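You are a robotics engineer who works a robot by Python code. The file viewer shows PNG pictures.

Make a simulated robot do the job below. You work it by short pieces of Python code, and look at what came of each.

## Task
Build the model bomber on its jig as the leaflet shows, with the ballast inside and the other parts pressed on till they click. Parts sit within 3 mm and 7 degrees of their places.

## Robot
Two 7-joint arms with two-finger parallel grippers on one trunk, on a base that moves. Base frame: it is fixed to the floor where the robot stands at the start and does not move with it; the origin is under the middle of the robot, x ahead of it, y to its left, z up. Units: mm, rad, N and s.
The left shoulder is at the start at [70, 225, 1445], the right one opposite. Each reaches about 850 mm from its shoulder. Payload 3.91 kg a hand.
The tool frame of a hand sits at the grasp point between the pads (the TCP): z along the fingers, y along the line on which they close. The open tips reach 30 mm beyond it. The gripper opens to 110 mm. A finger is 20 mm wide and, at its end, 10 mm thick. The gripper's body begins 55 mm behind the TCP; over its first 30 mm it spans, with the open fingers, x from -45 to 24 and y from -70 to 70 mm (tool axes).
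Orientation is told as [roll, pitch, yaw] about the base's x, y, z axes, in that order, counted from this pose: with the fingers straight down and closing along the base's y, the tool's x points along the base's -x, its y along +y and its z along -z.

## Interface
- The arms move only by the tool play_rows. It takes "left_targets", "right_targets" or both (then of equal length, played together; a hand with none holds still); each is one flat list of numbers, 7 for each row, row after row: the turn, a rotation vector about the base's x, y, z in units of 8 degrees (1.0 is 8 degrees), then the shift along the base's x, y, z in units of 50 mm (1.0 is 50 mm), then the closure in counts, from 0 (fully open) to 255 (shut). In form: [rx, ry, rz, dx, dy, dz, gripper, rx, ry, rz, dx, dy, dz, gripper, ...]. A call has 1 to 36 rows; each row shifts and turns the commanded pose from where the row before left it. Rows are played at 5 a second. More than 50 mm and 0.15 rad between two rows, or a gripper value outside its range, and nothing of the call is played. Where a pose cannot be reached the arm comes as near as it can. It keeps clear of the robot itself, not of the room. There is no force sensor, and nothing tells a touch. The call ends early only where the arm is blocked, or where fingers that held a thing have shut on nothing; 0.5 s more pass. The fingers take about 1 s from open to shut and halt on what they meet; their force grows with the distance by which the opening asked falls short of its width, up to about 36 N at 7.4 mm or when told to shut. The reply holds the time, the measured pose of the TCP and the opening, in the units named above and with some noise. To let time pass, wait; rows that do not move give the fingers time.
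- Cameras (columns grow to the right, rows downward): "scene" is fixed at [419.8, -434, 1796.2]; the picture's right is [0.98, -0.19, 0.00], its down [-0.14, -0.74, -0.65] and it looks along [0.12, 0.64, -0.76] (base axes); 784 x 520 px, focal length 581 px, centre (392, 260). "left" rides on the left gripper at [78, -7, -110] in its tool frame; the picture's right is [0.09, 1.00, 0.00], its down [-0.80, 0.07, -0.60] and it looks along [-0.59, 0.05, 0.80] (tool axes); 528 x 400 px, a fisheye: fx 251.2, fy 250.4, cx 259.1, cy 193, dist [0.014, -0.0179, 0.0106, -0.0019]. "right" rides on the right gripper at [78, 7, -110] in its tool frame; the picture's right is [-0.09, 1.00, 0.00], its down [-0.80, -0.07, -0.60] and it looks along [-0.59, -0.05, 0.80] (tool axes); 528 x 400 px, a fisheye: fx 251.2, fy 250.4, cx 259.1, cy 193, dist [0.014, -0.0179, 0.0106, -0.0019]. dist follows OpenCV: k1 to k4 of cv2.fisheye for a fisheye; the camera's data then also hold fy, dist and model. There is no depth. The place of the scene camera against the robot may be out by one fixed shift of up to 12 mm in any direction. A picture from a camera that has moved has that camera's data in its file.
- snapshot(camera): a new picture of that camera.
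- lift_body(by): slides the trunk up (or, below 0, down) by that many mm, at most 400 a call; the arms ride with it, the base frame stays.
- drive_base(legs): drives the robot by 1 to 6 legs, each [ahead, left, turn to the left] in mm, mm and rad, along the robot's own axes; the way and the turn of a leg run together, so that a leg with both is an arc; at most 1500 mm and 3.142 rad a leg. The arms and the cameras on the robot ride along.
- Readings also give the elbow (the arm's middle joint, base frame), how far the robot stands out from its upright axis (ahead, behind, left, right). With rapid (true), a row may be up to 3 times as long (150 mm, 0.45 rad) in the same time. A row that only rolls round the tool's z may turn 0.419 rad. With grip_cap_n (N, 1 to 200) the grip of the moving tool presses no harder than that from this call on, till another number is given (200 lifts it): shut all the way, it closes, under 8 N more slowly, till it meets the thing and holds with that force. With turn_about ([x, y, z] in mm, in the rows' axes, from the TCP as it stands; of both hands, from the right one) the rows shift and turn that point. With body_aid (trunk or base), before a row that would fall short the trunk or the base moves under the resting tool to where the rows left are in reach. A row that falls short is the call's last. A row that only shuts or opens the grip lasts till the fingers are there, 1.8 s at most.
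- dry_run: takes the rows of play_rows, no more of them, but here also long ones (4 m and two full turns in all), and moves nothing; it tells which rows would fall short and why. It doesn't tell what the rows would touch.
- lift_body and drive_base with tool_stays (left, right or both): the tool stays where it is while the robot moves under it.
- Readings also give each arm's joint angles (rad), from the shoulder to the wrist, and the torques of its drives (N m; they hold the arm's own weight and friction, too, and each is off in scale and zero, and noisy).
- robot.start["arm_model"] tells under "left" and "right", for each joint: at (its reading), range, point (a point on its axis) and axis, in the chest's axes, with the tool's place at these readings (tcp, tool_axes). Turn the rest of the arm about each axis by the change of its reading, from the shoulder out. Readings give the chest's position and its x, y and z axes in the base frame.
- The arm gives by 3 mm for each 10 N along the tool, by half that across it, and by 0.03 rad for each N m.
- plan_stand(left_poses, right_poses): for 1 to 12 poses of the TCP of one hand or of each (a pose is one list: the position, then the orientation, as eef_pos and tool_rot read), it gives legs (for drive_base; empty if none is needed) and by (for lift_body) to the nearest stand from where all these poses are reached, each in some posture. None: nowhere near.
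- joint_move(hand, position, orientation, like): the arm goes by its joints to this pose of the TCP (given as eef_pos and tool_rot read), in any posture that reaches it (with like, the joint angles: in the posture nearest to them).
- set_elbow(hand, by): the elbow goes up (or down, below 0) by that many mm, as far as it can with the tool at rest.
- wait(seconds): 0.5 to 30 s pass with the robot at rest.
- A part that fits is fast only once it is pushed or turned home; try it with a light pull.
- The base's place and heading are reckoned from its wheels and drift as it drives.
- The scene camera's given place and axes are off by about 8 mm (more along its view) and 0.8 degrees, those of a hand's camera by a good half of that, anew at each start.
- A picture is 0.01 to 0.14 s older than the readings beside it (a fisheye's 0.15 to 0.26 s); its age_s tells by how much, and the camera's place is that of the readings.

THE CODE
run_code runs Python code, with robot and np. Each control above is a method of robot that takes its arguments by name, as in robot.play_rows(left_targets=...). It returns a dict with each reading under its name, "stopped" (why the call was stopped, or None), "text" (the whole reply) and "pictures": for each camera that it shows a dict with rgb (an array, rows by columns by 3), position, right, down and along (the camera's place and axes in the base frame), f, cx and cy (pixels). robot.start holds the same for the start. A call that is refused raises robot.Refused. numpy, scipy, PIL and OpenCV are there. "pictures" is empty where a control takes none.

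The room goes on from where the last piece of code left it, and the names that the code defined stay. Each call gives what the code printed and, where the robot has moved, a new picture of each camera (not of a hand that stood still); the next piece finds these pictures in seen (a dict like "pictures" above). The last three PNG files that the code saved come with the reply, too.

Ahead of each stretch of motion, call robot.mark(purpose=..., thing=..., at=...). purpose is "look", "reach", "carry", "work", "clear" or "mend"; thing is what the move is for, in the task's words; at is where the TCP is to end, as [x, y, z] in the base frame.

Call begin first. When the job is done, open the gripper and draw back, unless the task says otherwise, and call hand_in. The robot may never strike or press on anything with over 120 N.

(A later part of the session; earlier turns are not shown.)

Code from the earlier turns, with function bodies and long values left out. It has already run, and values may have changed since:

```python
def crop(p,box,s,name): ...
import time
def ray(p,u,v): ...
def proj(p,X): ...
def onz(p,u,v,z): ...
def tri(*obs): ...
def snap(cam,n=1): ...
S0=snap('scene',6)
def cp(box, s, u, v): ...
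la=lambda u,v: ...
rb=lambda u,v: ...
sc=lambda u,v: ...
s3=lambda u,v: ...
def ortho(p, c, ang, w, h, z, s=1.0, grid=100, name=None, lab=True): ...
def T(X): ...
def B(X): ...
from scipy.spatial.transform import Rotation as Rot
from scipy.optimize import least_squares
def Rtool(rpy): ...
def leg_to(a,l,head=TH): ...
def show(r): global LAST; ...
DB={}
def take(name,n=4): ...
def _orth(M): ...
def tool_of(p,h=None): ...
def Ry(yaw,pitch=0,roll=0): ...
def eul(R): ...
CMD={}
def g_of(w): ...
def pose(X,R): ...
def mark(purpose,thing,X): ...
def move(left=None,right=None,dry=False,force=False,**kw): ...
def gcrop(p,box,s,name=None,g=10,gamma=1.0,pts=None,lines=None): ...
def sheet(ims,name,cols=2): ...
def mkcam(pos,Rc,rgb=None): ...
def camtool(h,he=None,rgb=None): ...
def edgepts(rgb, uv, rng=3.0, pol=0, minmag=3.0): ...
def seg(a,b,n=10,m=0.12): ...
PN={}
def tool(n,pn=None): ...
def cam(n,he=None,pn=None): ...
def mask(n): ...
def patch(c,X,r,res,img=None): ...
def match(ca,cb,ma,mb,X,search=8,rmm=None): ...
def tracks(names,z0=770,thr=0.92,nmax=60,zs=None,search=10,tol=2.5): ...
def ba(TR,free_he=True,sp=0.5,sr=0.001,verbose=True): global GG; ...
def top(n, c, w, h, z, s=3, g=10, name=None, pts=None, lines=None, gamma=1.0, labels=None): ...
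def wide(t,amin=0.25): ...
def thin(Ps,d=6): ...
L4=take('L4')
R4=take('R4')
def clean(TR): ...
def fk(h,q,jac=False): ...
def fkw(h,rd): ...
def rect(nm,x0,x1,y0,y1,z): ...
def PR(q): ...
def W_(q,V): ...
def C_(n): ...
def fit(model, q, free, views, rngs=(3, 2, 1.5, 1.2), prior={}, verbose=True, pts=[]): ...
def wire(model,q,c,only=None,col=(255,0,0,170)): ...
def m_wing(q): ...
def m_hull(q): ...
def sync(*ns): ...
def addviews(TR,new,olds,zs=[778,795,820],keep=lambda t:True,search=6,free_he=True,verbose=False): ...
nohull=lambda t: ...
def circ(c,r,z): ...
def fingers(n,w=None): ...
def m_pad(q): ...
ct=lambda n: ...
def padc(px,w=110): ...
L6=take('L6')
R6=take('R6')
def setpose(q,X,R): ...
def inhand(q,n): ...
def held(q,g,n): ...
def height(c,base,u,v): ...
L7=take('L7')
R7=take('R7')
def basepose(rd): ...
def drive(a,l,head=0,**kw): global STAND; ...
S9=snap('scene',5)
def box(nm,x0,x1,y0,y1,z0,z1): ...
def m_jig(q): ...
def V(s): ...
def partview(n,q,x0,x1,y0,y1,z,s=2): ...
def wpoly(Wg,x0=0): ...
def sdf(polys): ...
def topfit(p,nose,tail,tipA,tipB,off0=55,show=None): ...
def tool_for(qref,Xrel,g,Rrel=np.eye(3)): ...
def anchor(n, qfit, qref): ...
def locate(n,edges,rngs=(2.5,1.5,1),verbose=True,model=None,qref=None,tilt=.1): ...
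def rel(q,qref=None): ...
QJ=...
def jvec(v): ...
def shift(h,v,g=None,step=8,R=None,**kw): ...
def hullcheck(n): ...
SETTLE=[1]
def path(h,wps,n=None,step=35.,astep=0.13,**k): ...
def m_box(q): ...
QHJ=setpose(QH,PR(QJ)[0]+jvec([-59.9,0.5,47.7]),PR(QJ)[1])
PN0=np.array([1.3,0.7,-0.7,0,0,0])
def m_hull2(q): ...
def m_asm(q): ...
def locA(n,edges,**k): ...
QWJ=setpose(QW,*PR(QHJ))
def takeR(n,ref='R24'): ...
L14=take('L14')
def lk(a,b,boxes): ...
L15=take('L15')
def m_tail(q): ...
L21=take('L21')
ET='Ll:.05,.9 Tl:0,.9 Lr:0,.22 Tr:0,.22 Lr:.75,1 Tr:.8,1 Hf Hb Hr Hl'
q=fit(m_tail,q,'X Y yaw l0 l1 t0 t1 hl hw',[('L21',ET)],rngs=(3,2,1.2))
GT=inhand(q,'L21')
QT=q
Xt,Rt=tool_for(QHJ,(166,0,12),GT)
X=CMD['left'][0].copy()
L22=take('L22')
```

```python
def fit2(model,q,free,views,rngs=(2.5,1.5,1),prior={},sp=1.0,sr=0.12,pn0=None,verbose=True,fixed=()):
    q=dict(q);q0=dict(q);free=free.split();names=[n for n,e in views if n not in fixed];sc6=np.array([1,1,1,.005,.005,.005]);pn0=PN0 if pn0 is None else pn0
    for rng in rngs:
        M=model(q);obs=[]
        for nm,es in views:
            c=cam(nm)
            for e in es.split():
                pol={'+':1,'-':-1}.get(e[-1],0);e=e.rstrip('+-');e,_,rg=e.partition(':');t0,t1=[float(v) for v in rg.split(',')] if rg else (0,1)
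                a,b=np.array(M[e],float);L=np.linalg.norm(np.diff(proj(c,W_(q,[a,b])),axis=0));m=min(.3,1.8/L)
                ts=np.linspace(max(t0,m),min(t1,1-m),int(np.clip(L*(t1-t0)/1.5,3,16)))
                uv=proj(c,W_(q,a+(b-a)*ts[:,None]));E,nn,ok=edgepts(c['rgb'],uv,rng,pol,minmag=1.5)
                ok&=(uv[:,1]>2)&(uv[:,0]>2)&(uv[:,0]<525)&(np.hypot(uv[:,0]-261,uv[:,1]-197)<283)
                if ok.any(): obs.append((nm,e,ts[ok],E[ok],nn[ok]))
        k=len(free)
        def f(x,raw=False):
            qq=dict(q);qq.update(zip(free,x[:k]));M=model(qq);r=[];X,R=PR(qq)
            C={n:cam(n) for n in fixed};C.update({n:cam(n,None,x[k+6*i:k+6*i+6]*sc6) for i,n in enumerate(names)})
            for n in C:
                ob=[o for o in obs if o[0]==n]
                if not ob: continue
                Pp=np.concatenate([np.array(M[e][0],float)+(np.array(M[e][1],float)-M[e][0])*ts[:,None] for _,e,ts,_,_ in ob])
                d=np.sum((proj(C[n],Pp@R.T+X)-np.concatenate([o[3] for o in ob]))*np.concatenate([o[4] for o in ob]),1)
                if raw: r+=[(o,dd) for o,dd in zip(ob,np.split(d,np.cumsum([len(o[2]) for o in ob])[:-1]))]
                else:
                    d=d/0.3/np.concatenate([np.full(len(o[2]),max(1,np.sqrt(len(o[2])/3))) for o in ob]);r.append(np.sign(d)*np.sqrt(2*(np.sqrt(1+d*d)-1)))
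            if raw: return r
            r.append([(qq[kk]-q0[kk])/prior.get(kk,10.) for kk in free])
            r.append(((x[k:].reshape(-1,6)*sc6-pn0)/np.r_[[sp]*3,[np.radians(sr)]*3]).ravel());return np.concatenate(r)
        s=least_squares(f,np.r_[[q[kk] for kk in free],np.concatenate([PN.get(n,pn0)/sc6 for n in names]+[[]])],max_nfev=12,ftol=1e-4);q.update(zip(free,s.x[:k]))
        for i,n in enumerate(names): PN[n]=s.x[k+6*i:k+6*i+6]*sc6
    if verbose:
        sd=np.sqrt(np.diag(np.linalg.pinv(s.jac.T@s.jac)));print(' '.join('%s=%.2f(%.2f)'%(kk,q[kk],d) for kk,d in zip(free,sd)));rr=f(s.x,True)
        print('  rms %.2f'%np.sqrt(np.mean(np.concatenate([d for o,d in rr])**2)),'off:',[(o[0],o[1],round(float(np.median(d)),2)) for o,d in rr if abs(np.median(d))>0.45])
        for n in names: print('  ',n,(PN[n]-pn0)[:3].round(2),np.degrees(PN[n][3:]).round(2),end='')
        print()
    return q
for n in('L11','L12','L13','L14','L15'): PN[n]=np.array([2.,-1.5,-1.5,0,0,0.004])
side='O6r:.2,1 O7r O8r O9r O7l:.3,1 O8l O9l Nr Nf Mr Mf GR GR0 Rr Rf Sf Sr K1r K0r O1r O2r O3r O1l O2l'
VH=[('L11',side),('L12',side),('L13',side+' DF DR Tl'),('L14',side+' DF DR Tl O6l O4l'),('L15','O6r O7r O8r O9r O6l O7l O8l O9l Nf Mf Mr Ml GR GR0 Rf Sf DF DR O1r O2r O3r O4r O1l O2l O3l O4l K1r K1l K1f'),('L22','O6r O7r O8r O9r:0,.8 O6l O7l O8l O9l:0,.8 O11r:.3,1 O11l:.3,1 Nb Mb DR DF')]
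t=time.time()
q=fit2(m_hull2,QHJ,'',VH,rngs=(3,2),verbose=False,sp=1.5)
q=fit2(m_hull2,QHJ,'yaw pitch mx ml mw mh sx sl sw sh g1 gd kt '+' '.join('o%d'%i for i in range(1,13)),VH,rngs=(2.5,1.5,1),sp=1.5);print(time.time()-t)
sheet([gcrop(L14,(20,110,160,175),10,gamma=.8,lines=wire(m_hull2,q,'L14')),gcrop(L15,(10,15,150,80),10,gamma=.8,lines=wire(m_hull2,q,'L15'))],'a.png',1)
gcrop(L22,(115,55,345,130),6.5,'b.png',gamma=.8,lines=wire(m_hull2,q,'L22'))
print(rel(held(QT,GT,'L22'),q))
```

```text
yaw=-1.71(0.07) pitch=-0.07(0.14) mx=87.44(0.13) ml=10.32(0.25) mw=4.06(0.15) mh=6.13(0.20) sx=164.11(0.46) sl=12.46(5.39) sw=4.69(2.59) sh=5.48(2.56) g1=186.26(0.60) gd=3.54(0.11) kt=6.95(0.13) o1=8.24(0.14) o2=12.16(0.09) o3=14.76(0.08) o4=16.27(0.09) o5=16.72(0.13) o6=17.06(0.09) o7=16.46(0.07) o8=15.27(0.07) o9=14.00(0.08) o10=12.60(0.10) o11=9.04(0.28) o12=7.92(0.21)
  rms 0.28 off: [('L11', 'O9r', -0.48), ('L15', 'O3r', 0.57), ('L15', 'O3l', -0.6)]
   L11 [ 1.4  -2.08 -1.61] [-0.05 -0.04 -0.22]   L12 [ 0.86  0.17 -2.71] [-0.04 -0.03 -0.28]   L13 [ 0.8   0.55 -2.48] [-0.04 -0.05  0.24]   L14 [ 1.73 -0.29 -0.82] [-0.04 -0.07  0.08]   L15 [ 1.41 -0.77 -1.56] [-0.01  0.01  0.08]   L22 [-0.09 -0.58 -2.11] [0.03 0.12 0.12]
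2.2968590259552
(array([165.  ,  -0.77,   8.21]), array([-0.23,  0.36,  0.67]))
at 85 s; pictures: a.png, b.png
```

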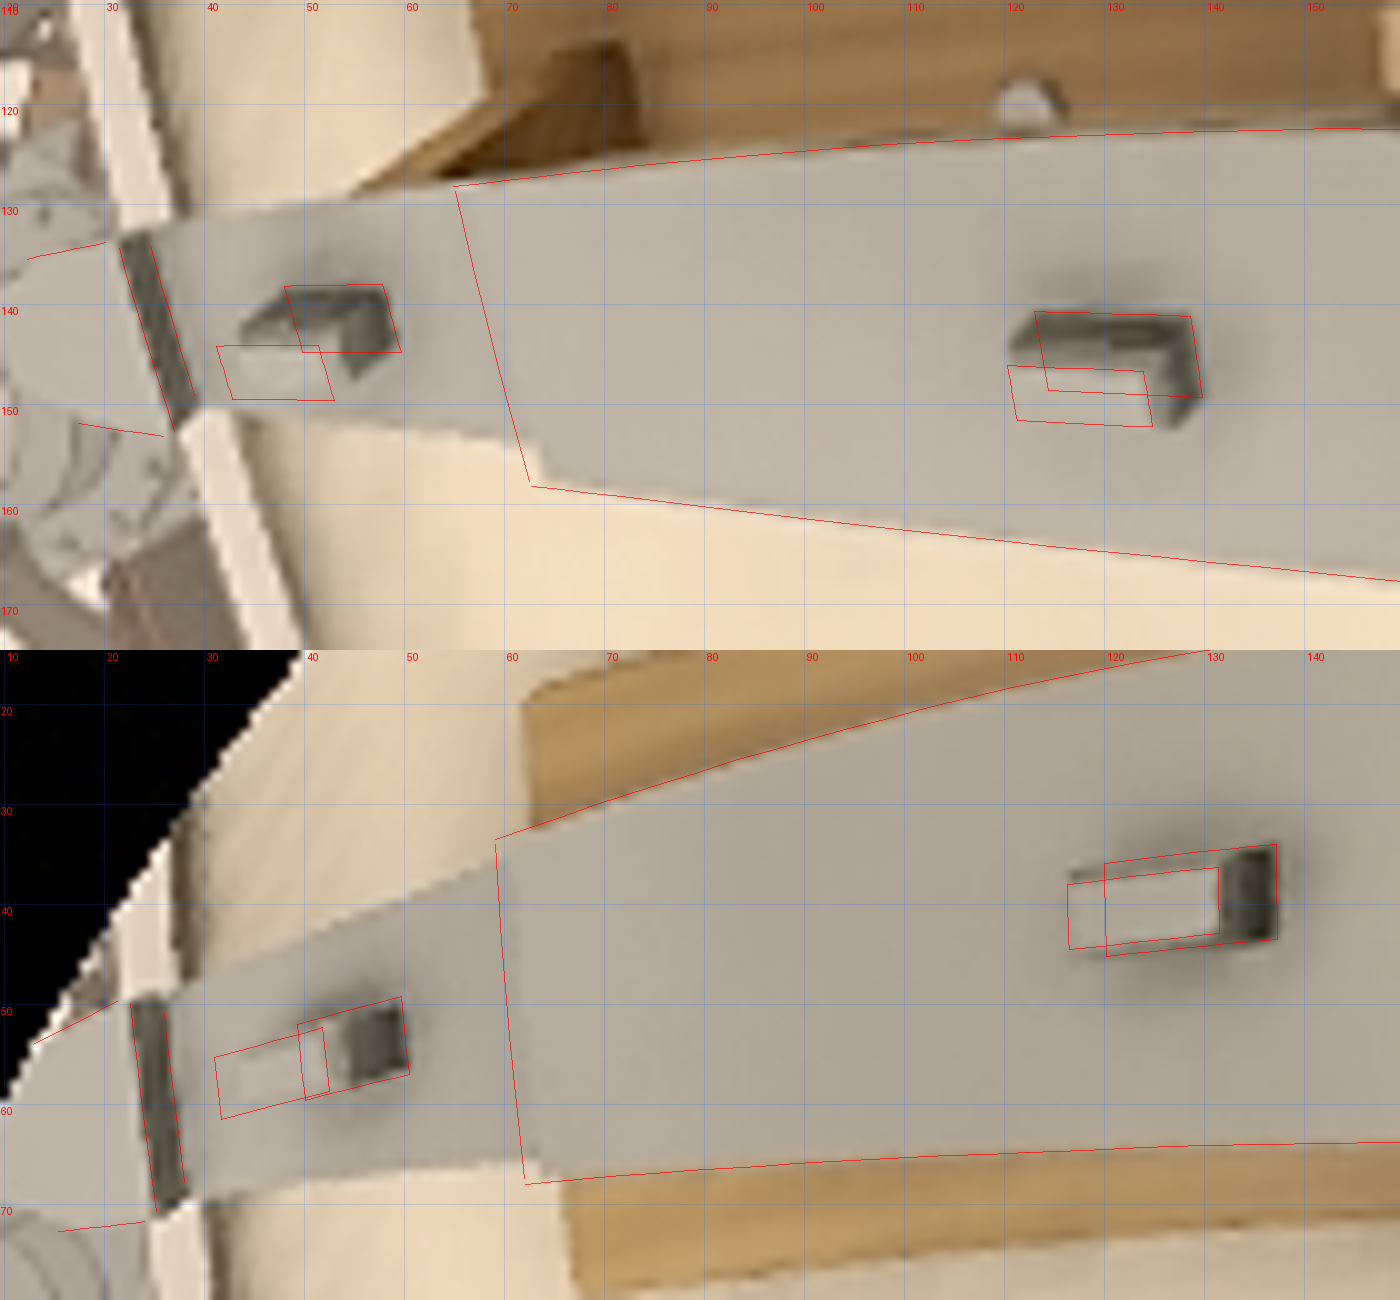

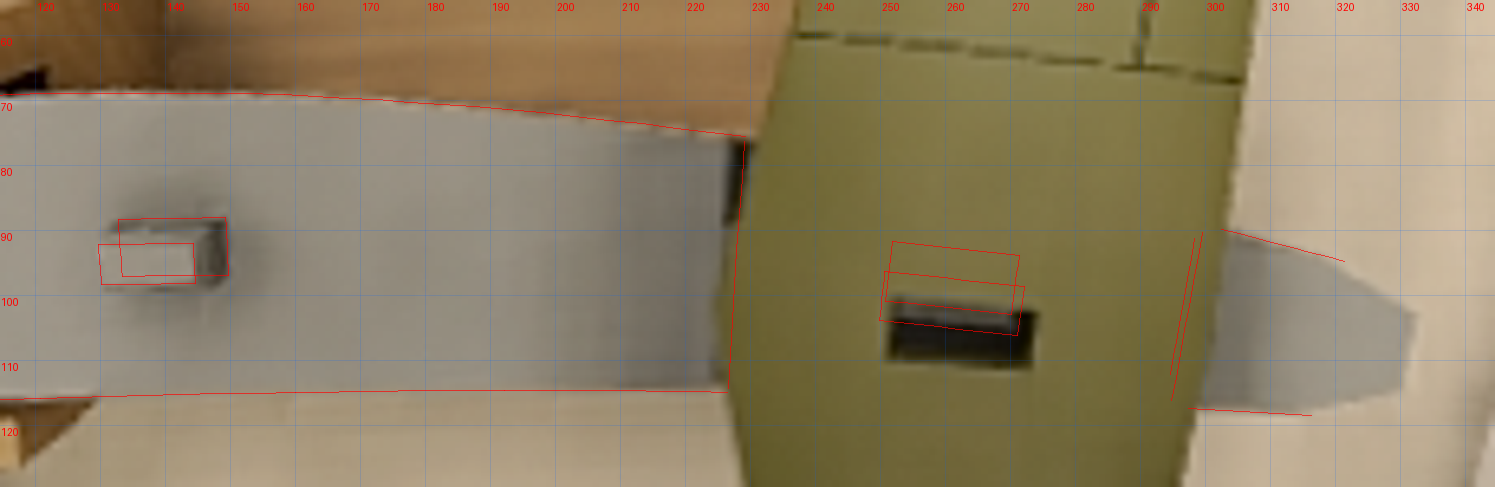

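```python
QHJ=dict(q,g0=142.1,sh=2.6,sl=10,sw=4,pitch=0)
X=CMD['left'][0].copy();Rn=Rot.from_euler('z',-0.6,degrees=True).as_matrix()@CMD['left'][1]
SETTLE[0]=3
move(left=[(X+jvec([-1.1,0.5,-2]),Rn,None),(X+jvec([-1.1,0.5,-12.5]),None,None)],step=3)
def tailcheck(n,ref):
    take(n);PN[n]=PN[ref].copy()
    fit2(m_hull2,QHJ,'',[(n,'O6r O7r O8r O9r:0,.8 O6l O7l O8l O9l:0,.8 O11r:.3,1 O11l:.3,1 Nb Mb DR DF')],rngs=(3,2,1),sp=1.5)
    q=fit(m_tail,held(QT,GT,n),'X Y Z yaw roll',[(n,ET)],rngs=(2,1.2),prior=dict(Z=1,roll=1));inhand(q,n)
    print('rel',rel(q,QHJ),'rigid',rel(held(QT,GT,n),QHJ))
tailcheck('L23','L22')
gcrop(DB['L23'],(195,65,345,165),9,'a.png',gamma=.8)
```

```text
6 rows: every row is in reach
left t=87.1 cmd [783.6 374.8 865. ] [ -0.16  -0.06 -92.15] | read [782.5 372.8 864.4] w 37.3
   q [0.682, -0.222, -0.6, 0.571, -0.632, -1.185, -0.62] tau [14.55, -6.15, 1.2, 8.12, -0.03, -0.09, -0.11] elb [ 490.  512. 1194.] trunk 40.0
EXTRA ["left joints allow a turn about the tool's z of: [1.745, 0.0]"]

  rms 0.27 off: []
   L23 [-0.6  -0.15 -0.38] [ 0.06  0.17 -0.31]
X=781.84(0.04) Y=405.25(0.12) Z=831.53(0.26) yaw=-2.20(0.06) roll=-0.52(0.31)
  rms 0.42 off: [('L23', 'Hf', 0.4), ('L23', 'Hb', 0.99)]
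in hand: origin [32.85 -2.16 31.35] rpy [-0.28 -0.16 90.15]
rel (array([164.46,   0.33,  -2.14]), array([-0.52,  0.28, -0.49])) rigid (array([164.49,  -0.73,  -2.56]), array([-0.18,  0.28, -0.37]))
at 87 s; pictures: scene, left, a.png
```

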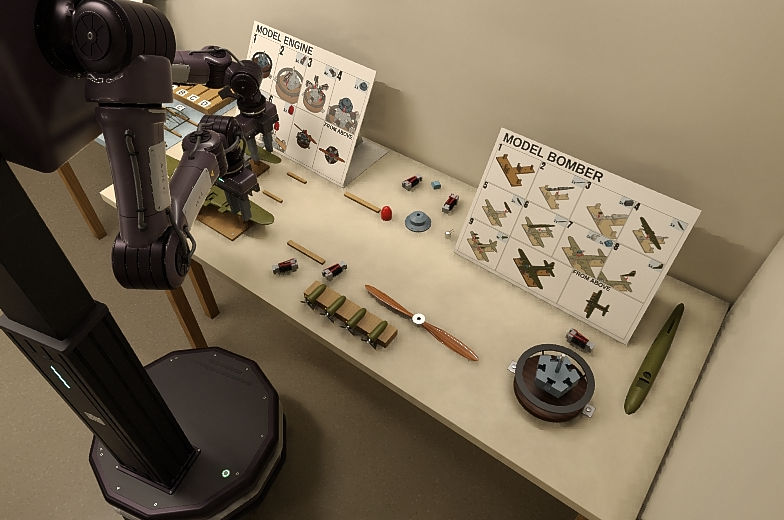

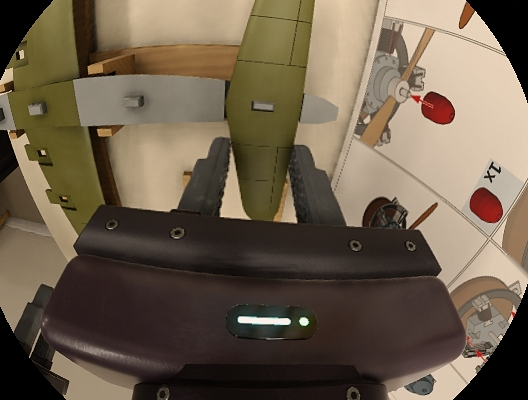

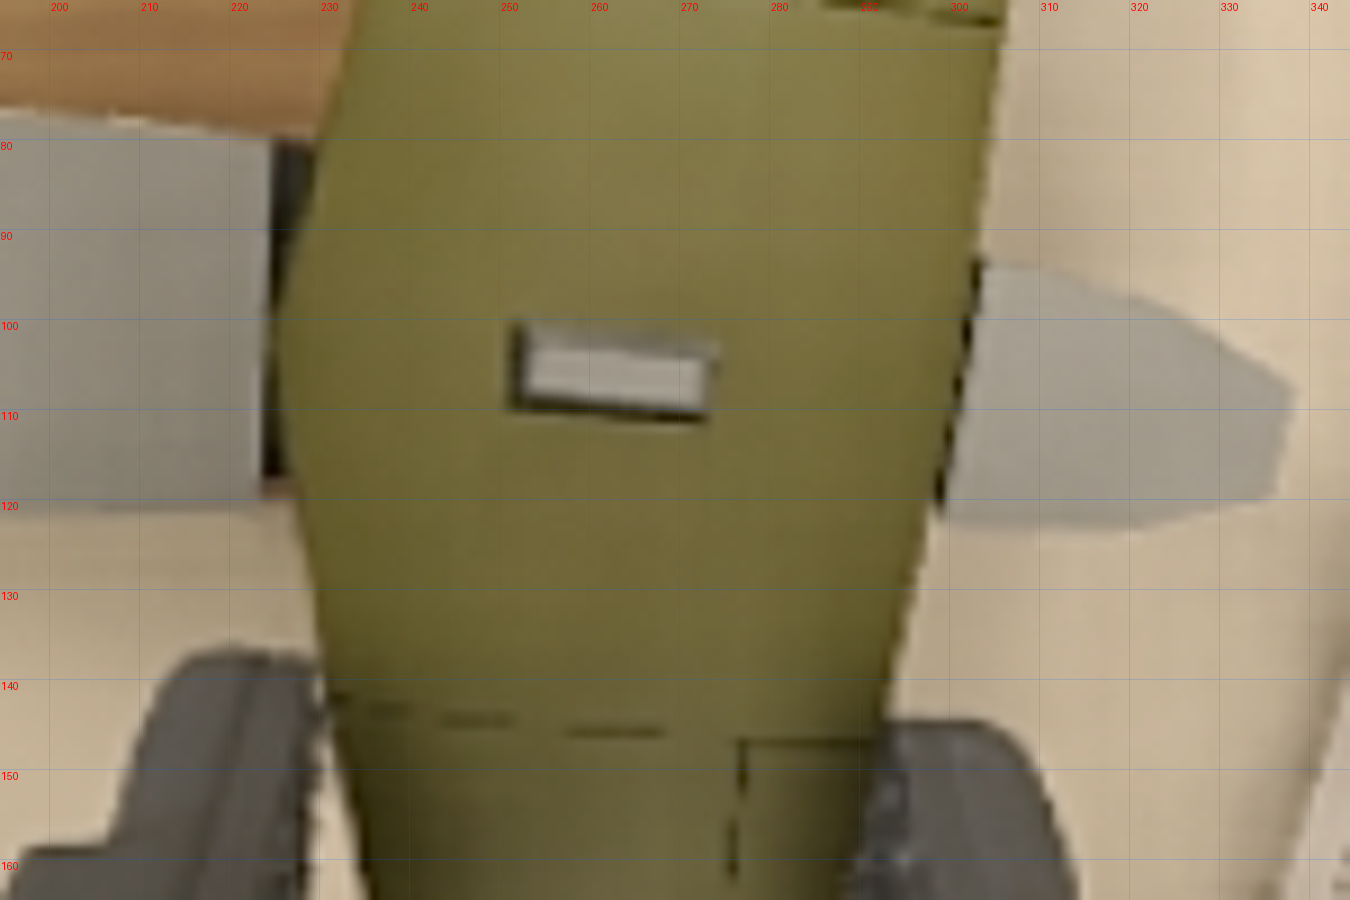

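```python
X=CMD['left'][0].copy()
SETTLE[0]=0
move(left=[(X+[0,0,-1.5],None,None)],quiet=True)
move(left=[(None,None,g_of(48))],quiet=True)
L24=take('L24')
Xc=X+jvec([-2.1,32,0])
mark('work','tailplane',Xc+[0,0,2])
move(left=[(X+[0,0,11],None,None),(X+jvec([-1,14,13]),None,g_of(24)),(Xc+[0,0,11],None,g_of(20))],step=12)
SETTLE[0]=2
move(left=[(Xc+[0,0,-12],None,None)],step=6)
L25=take('L25')
sheet([gcrop(L24,(195,65,345,165),6,gamma=.8),gcrop(L25,(195,105,345,205),6,gamma=.8)],'a.png',1)
```

```text
1 rows: every row is in reach
EXTRA ["left joints allow a turn about the tool's z of: [1.745, 0.0]"]
1 rows: every row is in reach
EXTRA ["left joints allow a turn about the tool's z of: [1.745, 0.0]"]
5 rows: every row is in reach
left t=89.9 cmd [782.3 406.9 876. ] [ -0.16  -0.06 -92.15] | read [782.5 405.  877.2] w 21.0
   q [0.642, -0.148, -0.539, 0.7, -0.738, -1.251, -0.583] tau [14.04, -5.32, 0.87, 8.22, -0.1, -0.08, -0.07] elb [ 477.  535. 1181.] trunk 40.0
EXTRA ["left joints allow a turn about the tool's z of: [4.014, -0.698]"]
5 rows: every row is in reach
left t=92.0 cmd [782.3 406.9 853. ] [ -0.16  -0.06 -92.15] | read [781.6 405.4 864.6] w 20.1
   q [0.691, -0.175, -0.567, 0.569, -0.674, -1.187, -0.642] tau [8.31, -1.99, -0.22, 3.85, 0.84, 1.47, -0.05] elb [ 493.  528. 1190.] trunk 40.0
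EXTRA ["left joints allow a turn about the tool's z of: [2.793, -0.698]"]
at 92 s; pictures: scene, left, a.png
```

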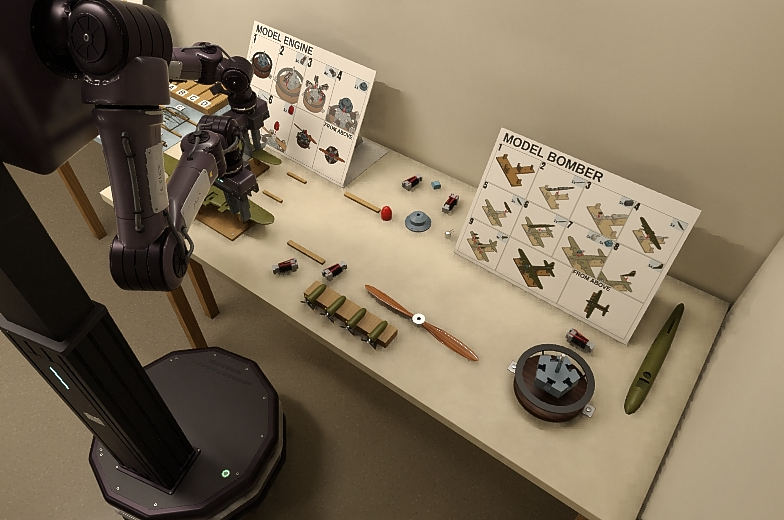

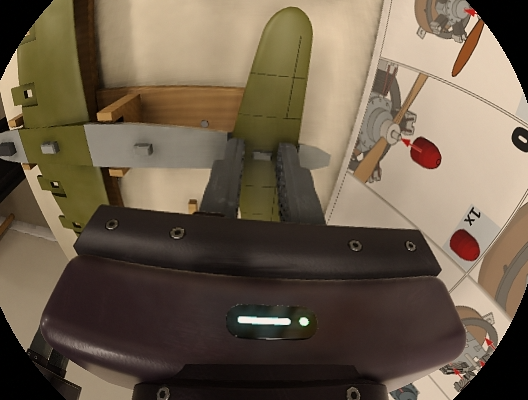

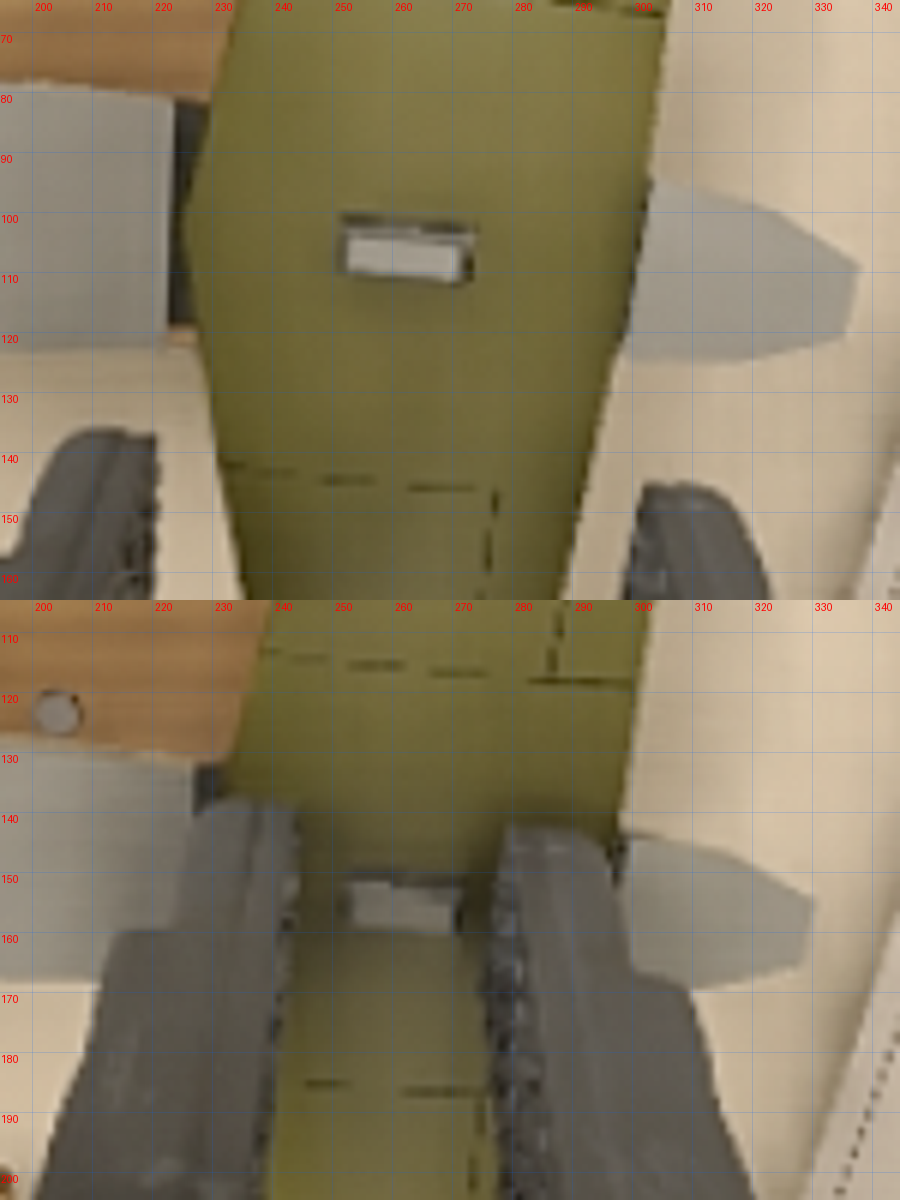

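```python
SETTLE[0]=0
move(left=[(Xc+[-1,0,-17.5],None,None)],step=6)
Xg=X+jvec([-0.6,4,0])
move(left=[(Xc+[0,0,7],None,None),(Xc+jvec([1,-14,9]),None,g_of(48)),(Xg+[0,0,7],None,g_of(50))],step=12,quiet=True)
SETTLE[0]=3
move(left=[(Xg+[0,0,-5.5],None,None)],step=8)
take('L26');PN['L26']=PN['L23'].copy()
fit2(m_hull2,QHJ,'',[('L26','O6r O7r O8r O9r:0,.8 O6l O7l O8l O9l:0,.8 O11r:.3,1 O11l:.3,1 Nb Mb DR DF GF')],rngs=(3,2,1),sp=1.5)
QTJ=setpose(QT,W_(QHJ,(164.2,0,-3.5)),PR(QHJ)[1])
q=fit(m_tail,QTJ,'X Y Z yaw',[('L26','Ll:.15,.9 Tl:.15,.9 Lr:.15,.9 Tr:.15,.9')],rngs=(2,1.2));print(rel(q,QHJ));g=inhand(q,'L26')
yy=abs(g[0][0])-10;print('edges at pad corner, tool y:',[(g[0]+g[1]@[x0+(x1-x0)*yy/70,-yy,0]).round(1) for x0,x1 in((q['l0'],q['l1']),(q['t0'],q['t1']))])
```

```text
1 rows: every row is in reach
left t=92.6 cmd [781.3 406.9 847.5] [ -0.16  -0.06 -92.15] | read [781.5 405.1 864.5] w 20.2
   q [0.698, -0.18, -0.572, 0.555, -0.665, -1.176, -0.649] tau [4.9, -1.82, -0.61, 0.86, 0.9, 1.77, -0.07] elb [ 491.  525. 1193.] trunk 40.0
EXTRA ["left joints allow a turn about the tool's z of: [2.793, -0.698]"]
6 rows: every row is in reach
EXTRA ["left joints allow a turn about the tool's z of: [2.618, -0.175]"]
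3 rows: every row is in reach
left t=95.4 cmd [783.1 378.8 859.5] [ -0.16  -0.06 -92.15] | read [782.3 378.1 861.3] w 49.5
   q [0.689, -0.216, -0.604, 0.55, -0.632, -1.169, -0.627] tau [14.17, -6.12, 0.99, 7.88, -0.03, -0.09, -0.11] elb [ 493.  511. 1193.] trunk 40.0
EXTRA ["left joints allow a turn about the tool's z of: [1.745, -0.175]"]

  rms 0.31 off: [('L26', 'Mb', 0.49)]
   L26 [-1.43 -2.29 -2.5 ] [ 0.03  0.23 -0.1 ]
X=781.57(0.05) Y=404.35(0.35) Z=827.52(0.27) yaw=-2.23(0.07)
  rms 0.21 off: []
(array([164.22,  -0.58,  -6.15]), array([ 0.  ,  0.  , -0.52]))
in hand: origin [26.78 -1.16 30.34] rpy [ 0.18 -0.73 90.04]
edges at pad corner, tool y: [array([ 10. , -19.6,  30.6]), array([10. , 20.5, 30.1])]
at 95 s; pictures: scene, left
```

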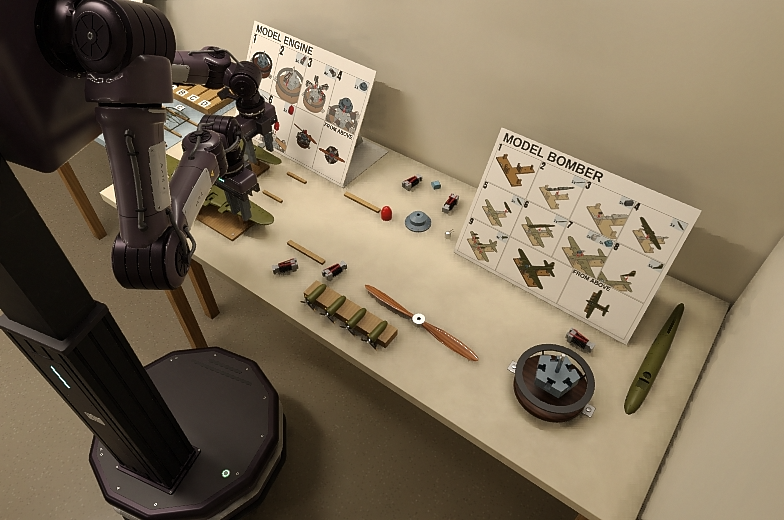

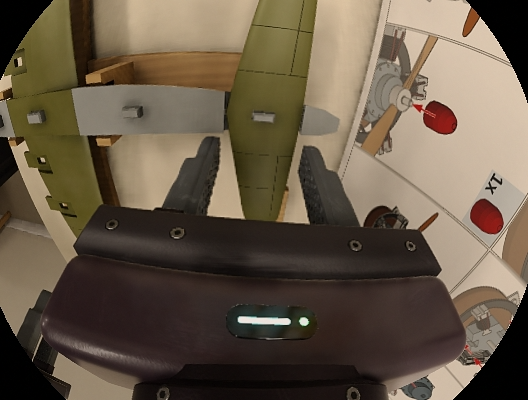

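```python
SETTLE[0]=1
move(left=[(None,None,255)],grip_cap_n=10)
take('L27')
SETTLE[0]=3
shift('left',[0,0,3.2])
take('L28')
BT=dict(slot=(250,106,278,128),cone=(308,102,342,138),deckedge=(190,82,226,100),mid=(118,100,150,124),tenon=(22,104,52,130),lug=(84,62,135,84),leaf=(385,80,460,140),tp=(262,20,315,50))
lk('L26','L27',BT);lk('L27','L28',BT)
```

```text
1 rows: every row is in reach
left t=97.0 cmd [783.1 378.8 859.5] [ -0.16  -0.06 -92.15] | read [782.1 378.  861.3] w 39.0
   q [0.684, -0.213, -0.607, 0.562, -0.634, -1.169, -0.621] tau [14.35, -6.45, 0.72, 7.77, -0.06, -0.1, -0.09] elb [ 488.  515. 1191.] trunk 40.0
EXTRA ["left joints allow a turn about the tool's z of: [1.745, -0.175]"]
1 rows: every row is in reach
left t=97.9 cmd [783.1 378.8 862.7] [ -0.16  -0.06 -92.15] | read [780.8 378.2 863.6] w 39.0
   q [0.675, -0.208, -0.606, 0.583, -0.644, -1.178, -0.613] tau [15.24, -6.86, 1.3, 7.91, -0.05, -0.22, -0.14] elb [ 486.  515. 1188.] trunk 40.0
EXTRA ["left joints allow a turn about the tool's z of: [2.094, -0.175]"]
slot [-0.04 -0.21] | cone [-0.52 -0.48] | deckedge [-0.34 -0.11] | mid [-0.77 -0.14] | tenon [-0.81  0.16] | lug [-0.33 -0.22] | leaf [-0.18 -0.24] | tp [-0.54 -0.41] | 
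slot [ 0.01 -0.13] | cone [-0.    0.19] | deckedge [ 0.57 -0.39] | mid [ 0.34 -0.64] | tenon [ 0.71 -1.4 ] | lug [ 1.32 -1.53] | leaf [-1.94 -2.61] | tp [ 0.22 -0.02] |
at 98 s; pictures: scene, left
```

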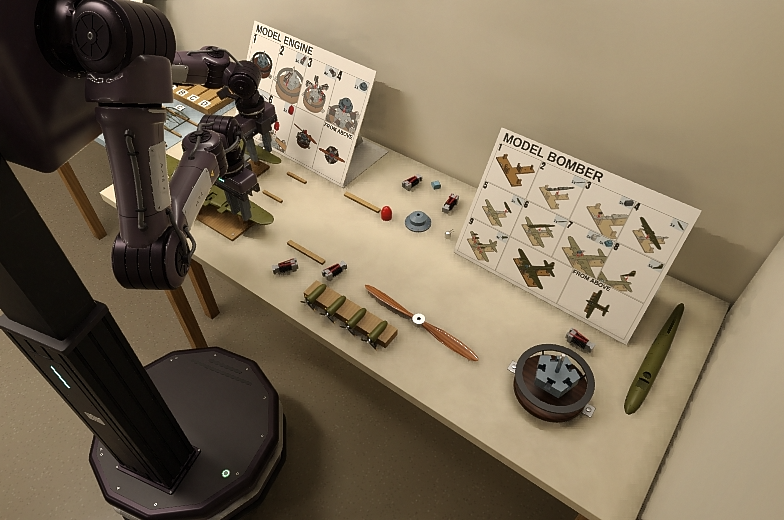

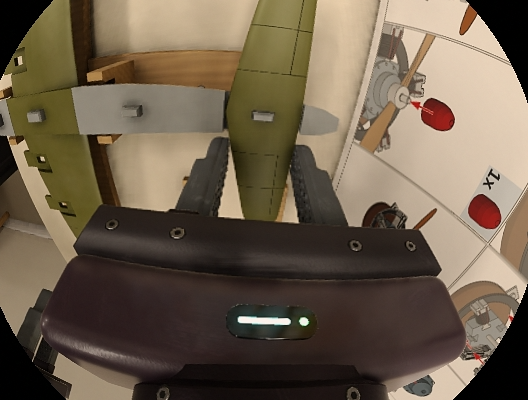

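```python
SETTLE[0]=0
shift('left',[0,0,-4])
mark('clear','tailplane',CMD['left'][0]+[0,0,45])
move(left=[(None,None,g_of(52))],quiet=True,grip_cap_n=200)
sheet([gcrop(L4,(10,175,46,211),13,g=5),gcrop(L7,(28,157,64,193),13,g=5),gcrop(S9,(424,173,448,197),19.5,g=5),gcrop(L4,(56,65,100,109),10.6,g=5),gcrop(L6,(26,79,70,123),10.6,g=5),gcrop(L7,(82,54,122,94),11.7,g=5),gcrop(S9,(437,221,461,245),19.5,g=5),gcrop(R7,(20,295,80,335),7.8,g=0).rotate(180),gcrop(S9,(560,225,620,265),7.8,g=0)],'a.png',3)
sheet([gcrop(R4,(0,90,90,175),8,g=10,gamma=.8),gcrop(R7,(0,85,120,180),6,g=10,gamma=.8),gcrop(S9,(612,295,702,420),6,gamma=.8),gcrop(R6,(0,115,80,195),9,gamma=.8)],'b.png')
c=camtool('left')
for nm,uv in dict(body_l=(40,320),body_r=(467,335),bodyb_l=(72,256),bodyb_r=(447,282),rail_l=(75,250),rail_r=(440,270)).items():
    o,d=ray(c,*uv);print(nm,[(o+d*(x-o[0])/d[0]).round(0).tolist() for x in(24,30)])
c=cam('L7');print('leaflet corner',onz(cam('L4'),123,35,779),onz(cam('L4'),45,51,779),onz(c,137,19,779))
c=cam('R7');print('wall',[onz(c,u,v,779).round(0) for u,v in((90,30),(30,83),(120,8))],[onz(cam('R1'),u,v,779).round(0) for u,v in((59,65),(75,130),(100,195))],'leaflet right corner',onz(c,42,186,779),onz(cam('R4'),25,189,779))
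```

```text
1 rows: every row is in reach
left t=98.5 cmd [783.1 378.8 858.7] [ -0.16  -0.06 -92.15] | read [781.7 378.1 860.6] w 39.0
   q [0.689, -0.216, -0.607, 0.546, -0.628, -1.164, -0.628] tau [14.63, -6.18, 1.3, 7.54, 0.15, 0.11, -0.16] elb [ 491.  511. 1192.] trunk 40.0
EXTRA ["left joints allow a turn about the tool's z of: [1.745, -0.175]"]
1 rows: every row is in reach
EXTRA ["left joints allow a turn about the tool's z of: [1.745, -0.175]"]
body_l [[24.0, -51.0, -98.0], [30.0, -46.0, -99.0]]
body_r [[24.0, 51.0, -98.0], [30.0, 44.0, -99.0]]
bodyb_l [[24.0, -52.0, -78.0], [30.0, -46.0, -82.0]]
bodyb_r [[24.0, 52.0, -80.0], [30.0, 45.0, -83.0]]
rail_l [[24.0, -52.0, -76.0], [30.0, -46.0, -80.0]]
rail_r [[24.0, 52.0, -75.0], [30.0, 45.0, -79.0]]
leaflet corner [ 821.24  -178.618  779.   ] [ 904.754 -179.179  779.   ] [ 827.762 -191.38   779.   ]
wall [array([ 649., -736.,  779.]), array([ 761., -730.,  779.]), array([ 609., -739.,  779.])] [array([ 456., -728.,  779.]), array([ 567., -738.,  779.]), array([ 700., -747.,  779.])] leaflet right corner [ 853.628 -599.026  779.   ] [ 819.898 -600.457  779.   ]
at 99 s; pictures: scene, left, a.png, b.png
```

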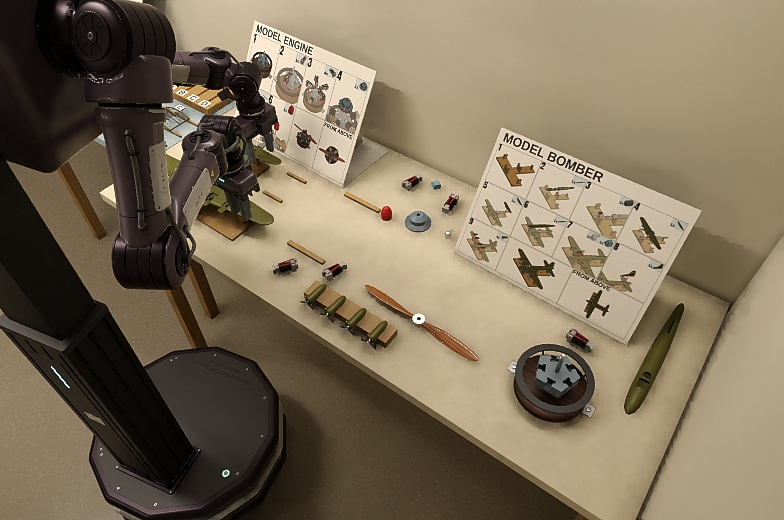

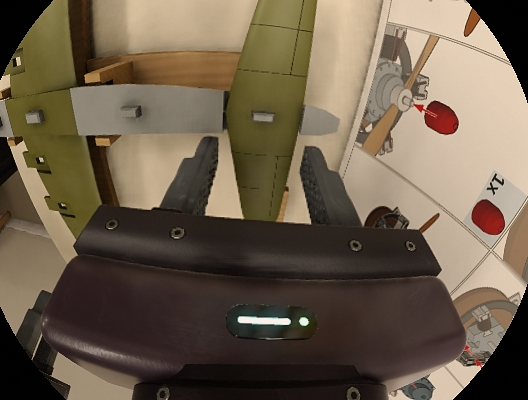

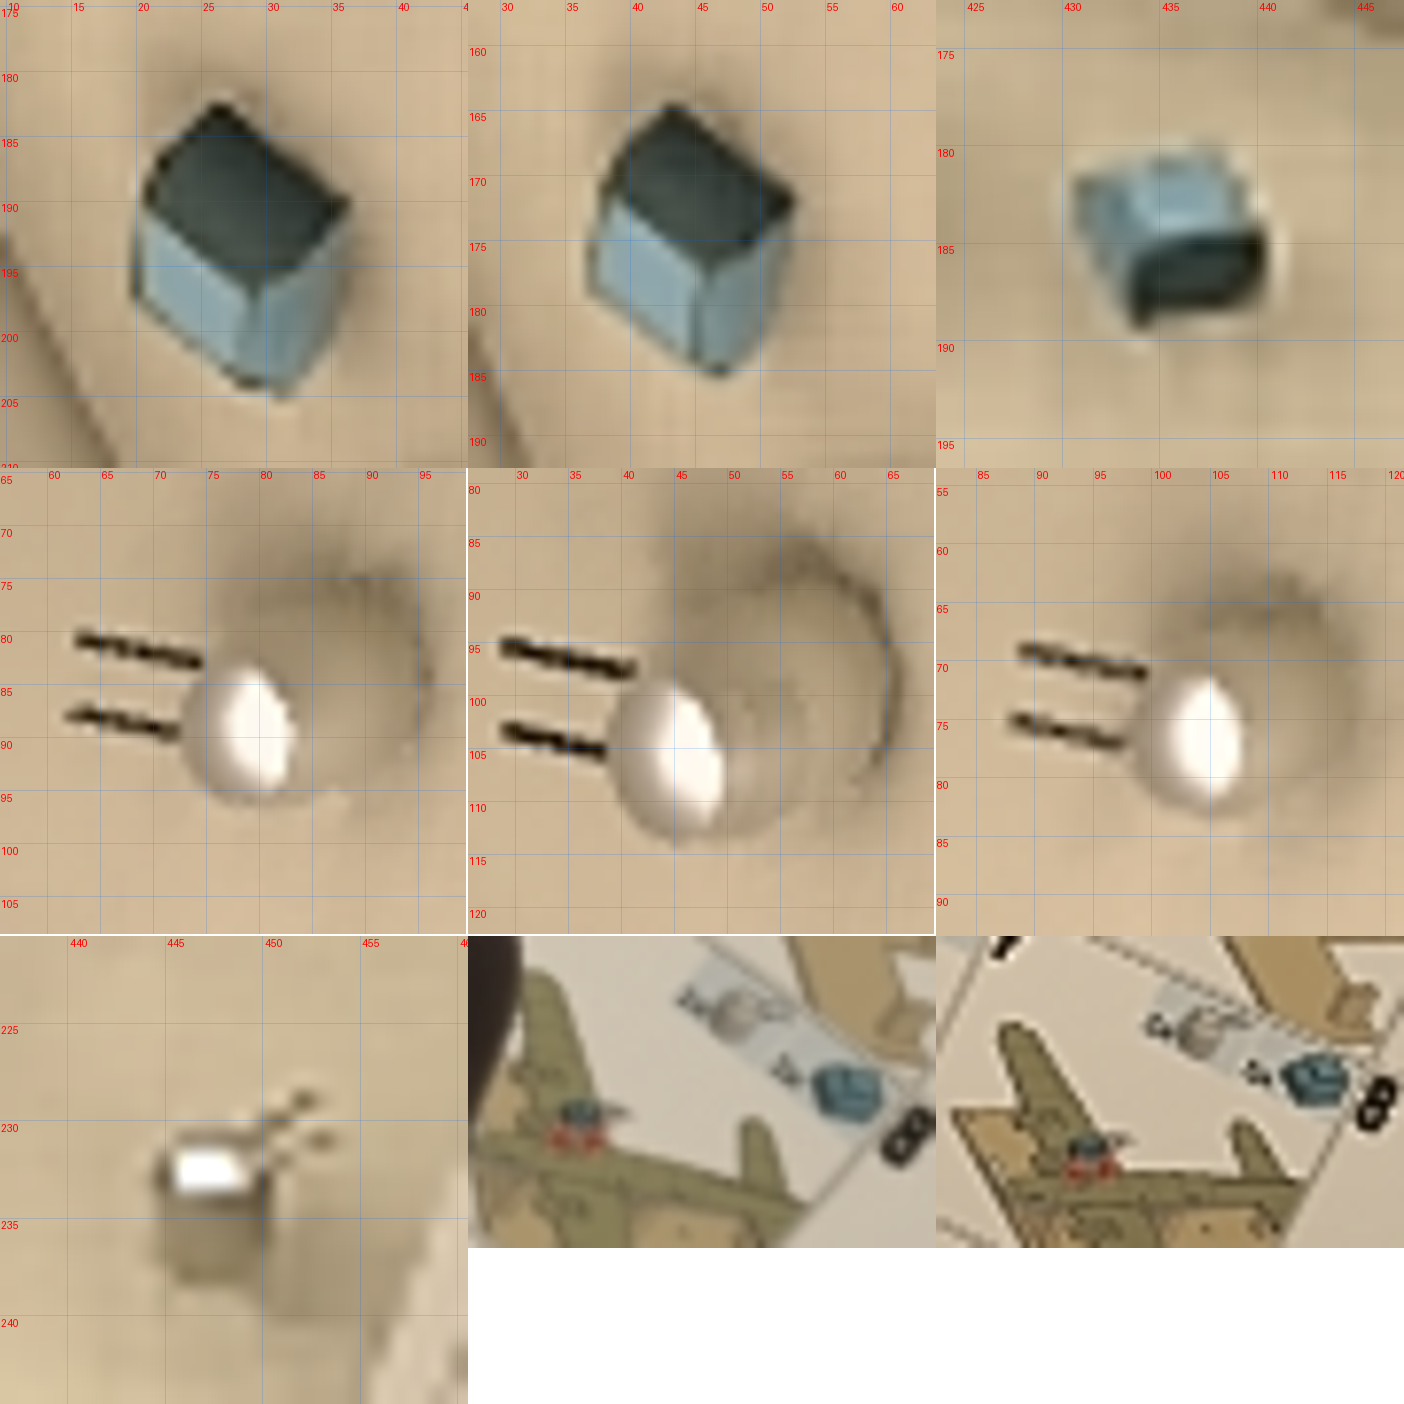

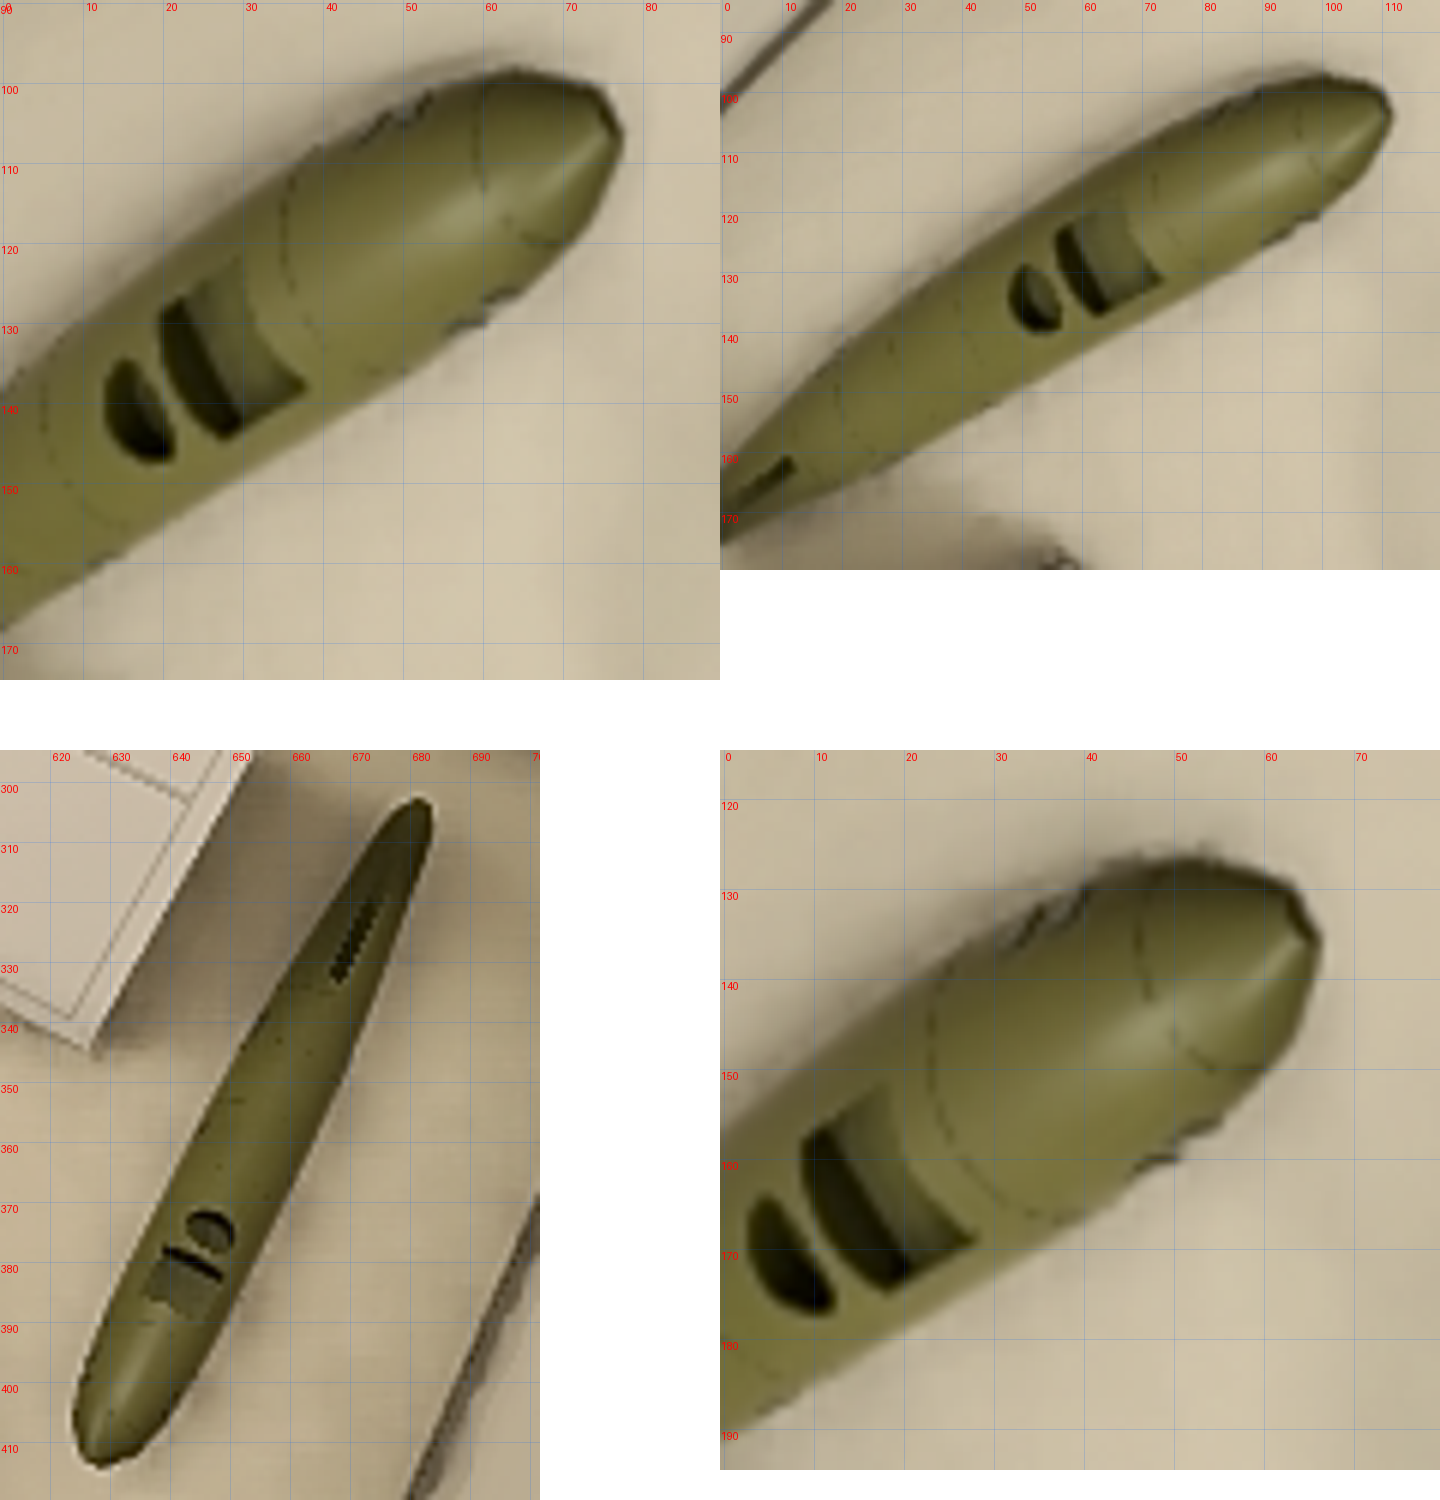

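```python
def canprof(q): return [(-q['cl']/2,0),(-q['cl']/2,q['h0']),(q['xa'],q['hh']),(q['xb'],q['hh']),(q['cl']/2,q['h1']),(q['cl']/2,0)]
def m_can(q):
    Pp=canprof(q);M={};w=q['cw']/2
    for i,(x,z) in enumerate(Pp):
        M['X%d'%i]=((x,-w,z),(x,w,z));x2,z2=Pp[(i+1)%6]
        M['R%d'%i]=((x,-w,z),(x2,-w,z2));M['L%d'%i]=((x,w,z),(x2,w,z2))
    return M
QC=dict(X=990,Y=-25,Z=779,roll=0,pitch=0,yaw=-40,cl=20,cw=18,h0=8,h1=9,hh=15,xa=-4,xb=8)
cs=[(n,V(s),u,v) for n,s,u,v in [('L4','cl/2,-cw/2,0',26.3,182),('L4','-cl/2,-cw/2,0',36.5,190),('L4','-cl/2,-cw/2,h0',32.5,194.8),('L4','xa,-cw/2,hh',29,197),('L4','xb,-cw/2,hh',20.3,190.3),('L4','cl/2,-cw/2,h1',21.8,186.3),('L4','xb,cw/2,hh',19.5,197.5),('L4','xa,cw/2,hh',28,204),('L4','-cl/2,cw/2,h0',31.5,205.5),
('L7','cl/2,-cw/2,0',43.2,164.2),('L7','-cl/2,-cw/2,0',52.8,171.8),('L7','-cl/2,-cw/2,h0',49.5,175.6),('L7','xa,-cw/2,hh',46,177),('L7','xb,-cw/2,hh',37.7,171.2),('L7','cl/2,-cw/2,h1',39,167.6),('L7','xb,cw/2,hh',36.8,178.8),('L7','xa,cw/2,hh',44.8,184.8),('L7','-cl/2,cw/2,h0',47.7,185.6)]]
QC=fit(m_can,QC,'X Y yaw cl cw h0 h1 hh xa xb',[],rngs=(1,),pts=cs)
for nm,ps in dict(g1tip=((63,80.5),(28.7,95.2),(88.6,69)),g1root=((74.5,83),(41.3,98),(99.5,71.2)),g2tip=((62.3,87.7),(28.9,103.2),(88,75)),g2root=((72.5,89.7),(38.6,105.6),(97.6,77.2))).items():
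    print(nm,tri(*[(cam(n),*p) for n,p in zip(('L4','L6','L7'),ps)]))
print('turret base edge',onz(cam('L6'),66.5,97,779),onz(cam('L6'),57,87,779),onz(cam('L6'),63,108,779))
print('upper hull nose',onz(cam('R6'),65,132,779),onz(cam('R7'),111,101.5,779),'hole',tri((cam('R6'),7,171),(cam('R7'),52,134.5)),'slot',onz(cam('R7'),11,162,792))
print('scene: nose',T(onz(S9,628,414.5,779)),'tail',T(onz(S9,681.5,303,779)),'canopy',T(onz(S9,436,185,786)),'turret',T(onz(S9,447.5,235,787)))
```

```text
X=993.29(0.63) Y=-24.30(0.45) yaw=-37.14(1.29) cl=19.38(0.49) cw=16.64(0.83) h0=9.48(0.70) h1=9.06(0.62) hh=14.42(0.52) xa=-7.55(0.43) xb=7.78(0.52)
  pts [[-0.3, 0.1], [0.1, 0.6], [-0.2, 0.5], [-0.2, -0.1], [-0.1, -0.4], [-0.1, 0.1], [0.4, 0.6], [0.2, 0.8], [0.1, -2.3], [0.0, -0.2], [0.4, -0.0], [-0.3, 0.1], [-0.0, -0.0], [0.2, -0.6], [0.3, 0.0], [-0.1, -0.0], [-0.3, 0.1], [-0.0, -2.0]]
g1tip (array([ 874.326, -151.324,  792.815]), [0.2, 0.1, 0.1])
g1root (array([ 863.271, -147.42 ,  791.007]), [0.0, 0.2, 0.1])
g2tip (array([ 875.677, -145.636,  793.293]), [0.1, 0.0, 0.1])
g2root (array([ 863.681, -142.898,  794.596]), [0.1, 0.3, 0.2])
turret base edge [ 849.396 -142.393  779.   ] [ 857.154 -150.638  779.   ] [ 855.039 -134.589  779.   ]
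upper hull nose [ 658.103 -656.365  779.   ] [ 658.705 -655.779  779.   ] hole (array([ 749.521, -657.621,  793.927]), [0.1, 0.1]) slot [ 872.878 -659.315  792.   ]
scene: nose [ 671.908 -670.545  779.   ] tail [ 992.117 -666.693  779.   ] canopy [989.922 -29.037 786.   ] turret [ 856.551 -149.42   787.   ]
at 99 s; pictures: none, as the robot has not moved
```

```python
S28=snap('scene',6);take('L29');PN['L29']=np.zeros(6);R31=takeR('R31')
gcrop(L7,(0,120,110,300),6,'b.png')
def gbox(X,R,b): return [np.array(e)@R.T+X for e in box('g',*b).values()]
X,R=tool('L29')
Ls=gbox(X,R,(-24,24,-55,55,-105,-55))+gbox(X,R,(-45,-24,-22,22,-125,-80))+fingers('L29')
off=np.array([3,3,0])
X0,R0_=tool('L0')
Ls0=gbox(X0,R0_,(-24,24,-55,55,-105,-55))+gbox(X0,R0_,(-45,-24,-22,22,-125,-80))+fingers('L0')
sheet([gcrop(S28,(205,40,305,175),7,gamma=.55,g=0,lines=[proj(S28,B(l+off)) for l in Ls]),gcrop(S0,(280,172,390,325),6.2,gamma=.55,g=0,lines=[proj(S28,B(l+[-5,-9,0])) for l in Ls0])],'a.png')
print('back edge scene',[T(onz(S9,u,v,779)).round(0) for u,v in((388,150),(430,168.5),(470,186))])
```

```text
back edge scene [array([1039.,  162.,  779.]), array([1042.,   24.,  779.]), array([1046.,  -99.,  779.])]
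at 99 s; pictures: b.png, a.png
```

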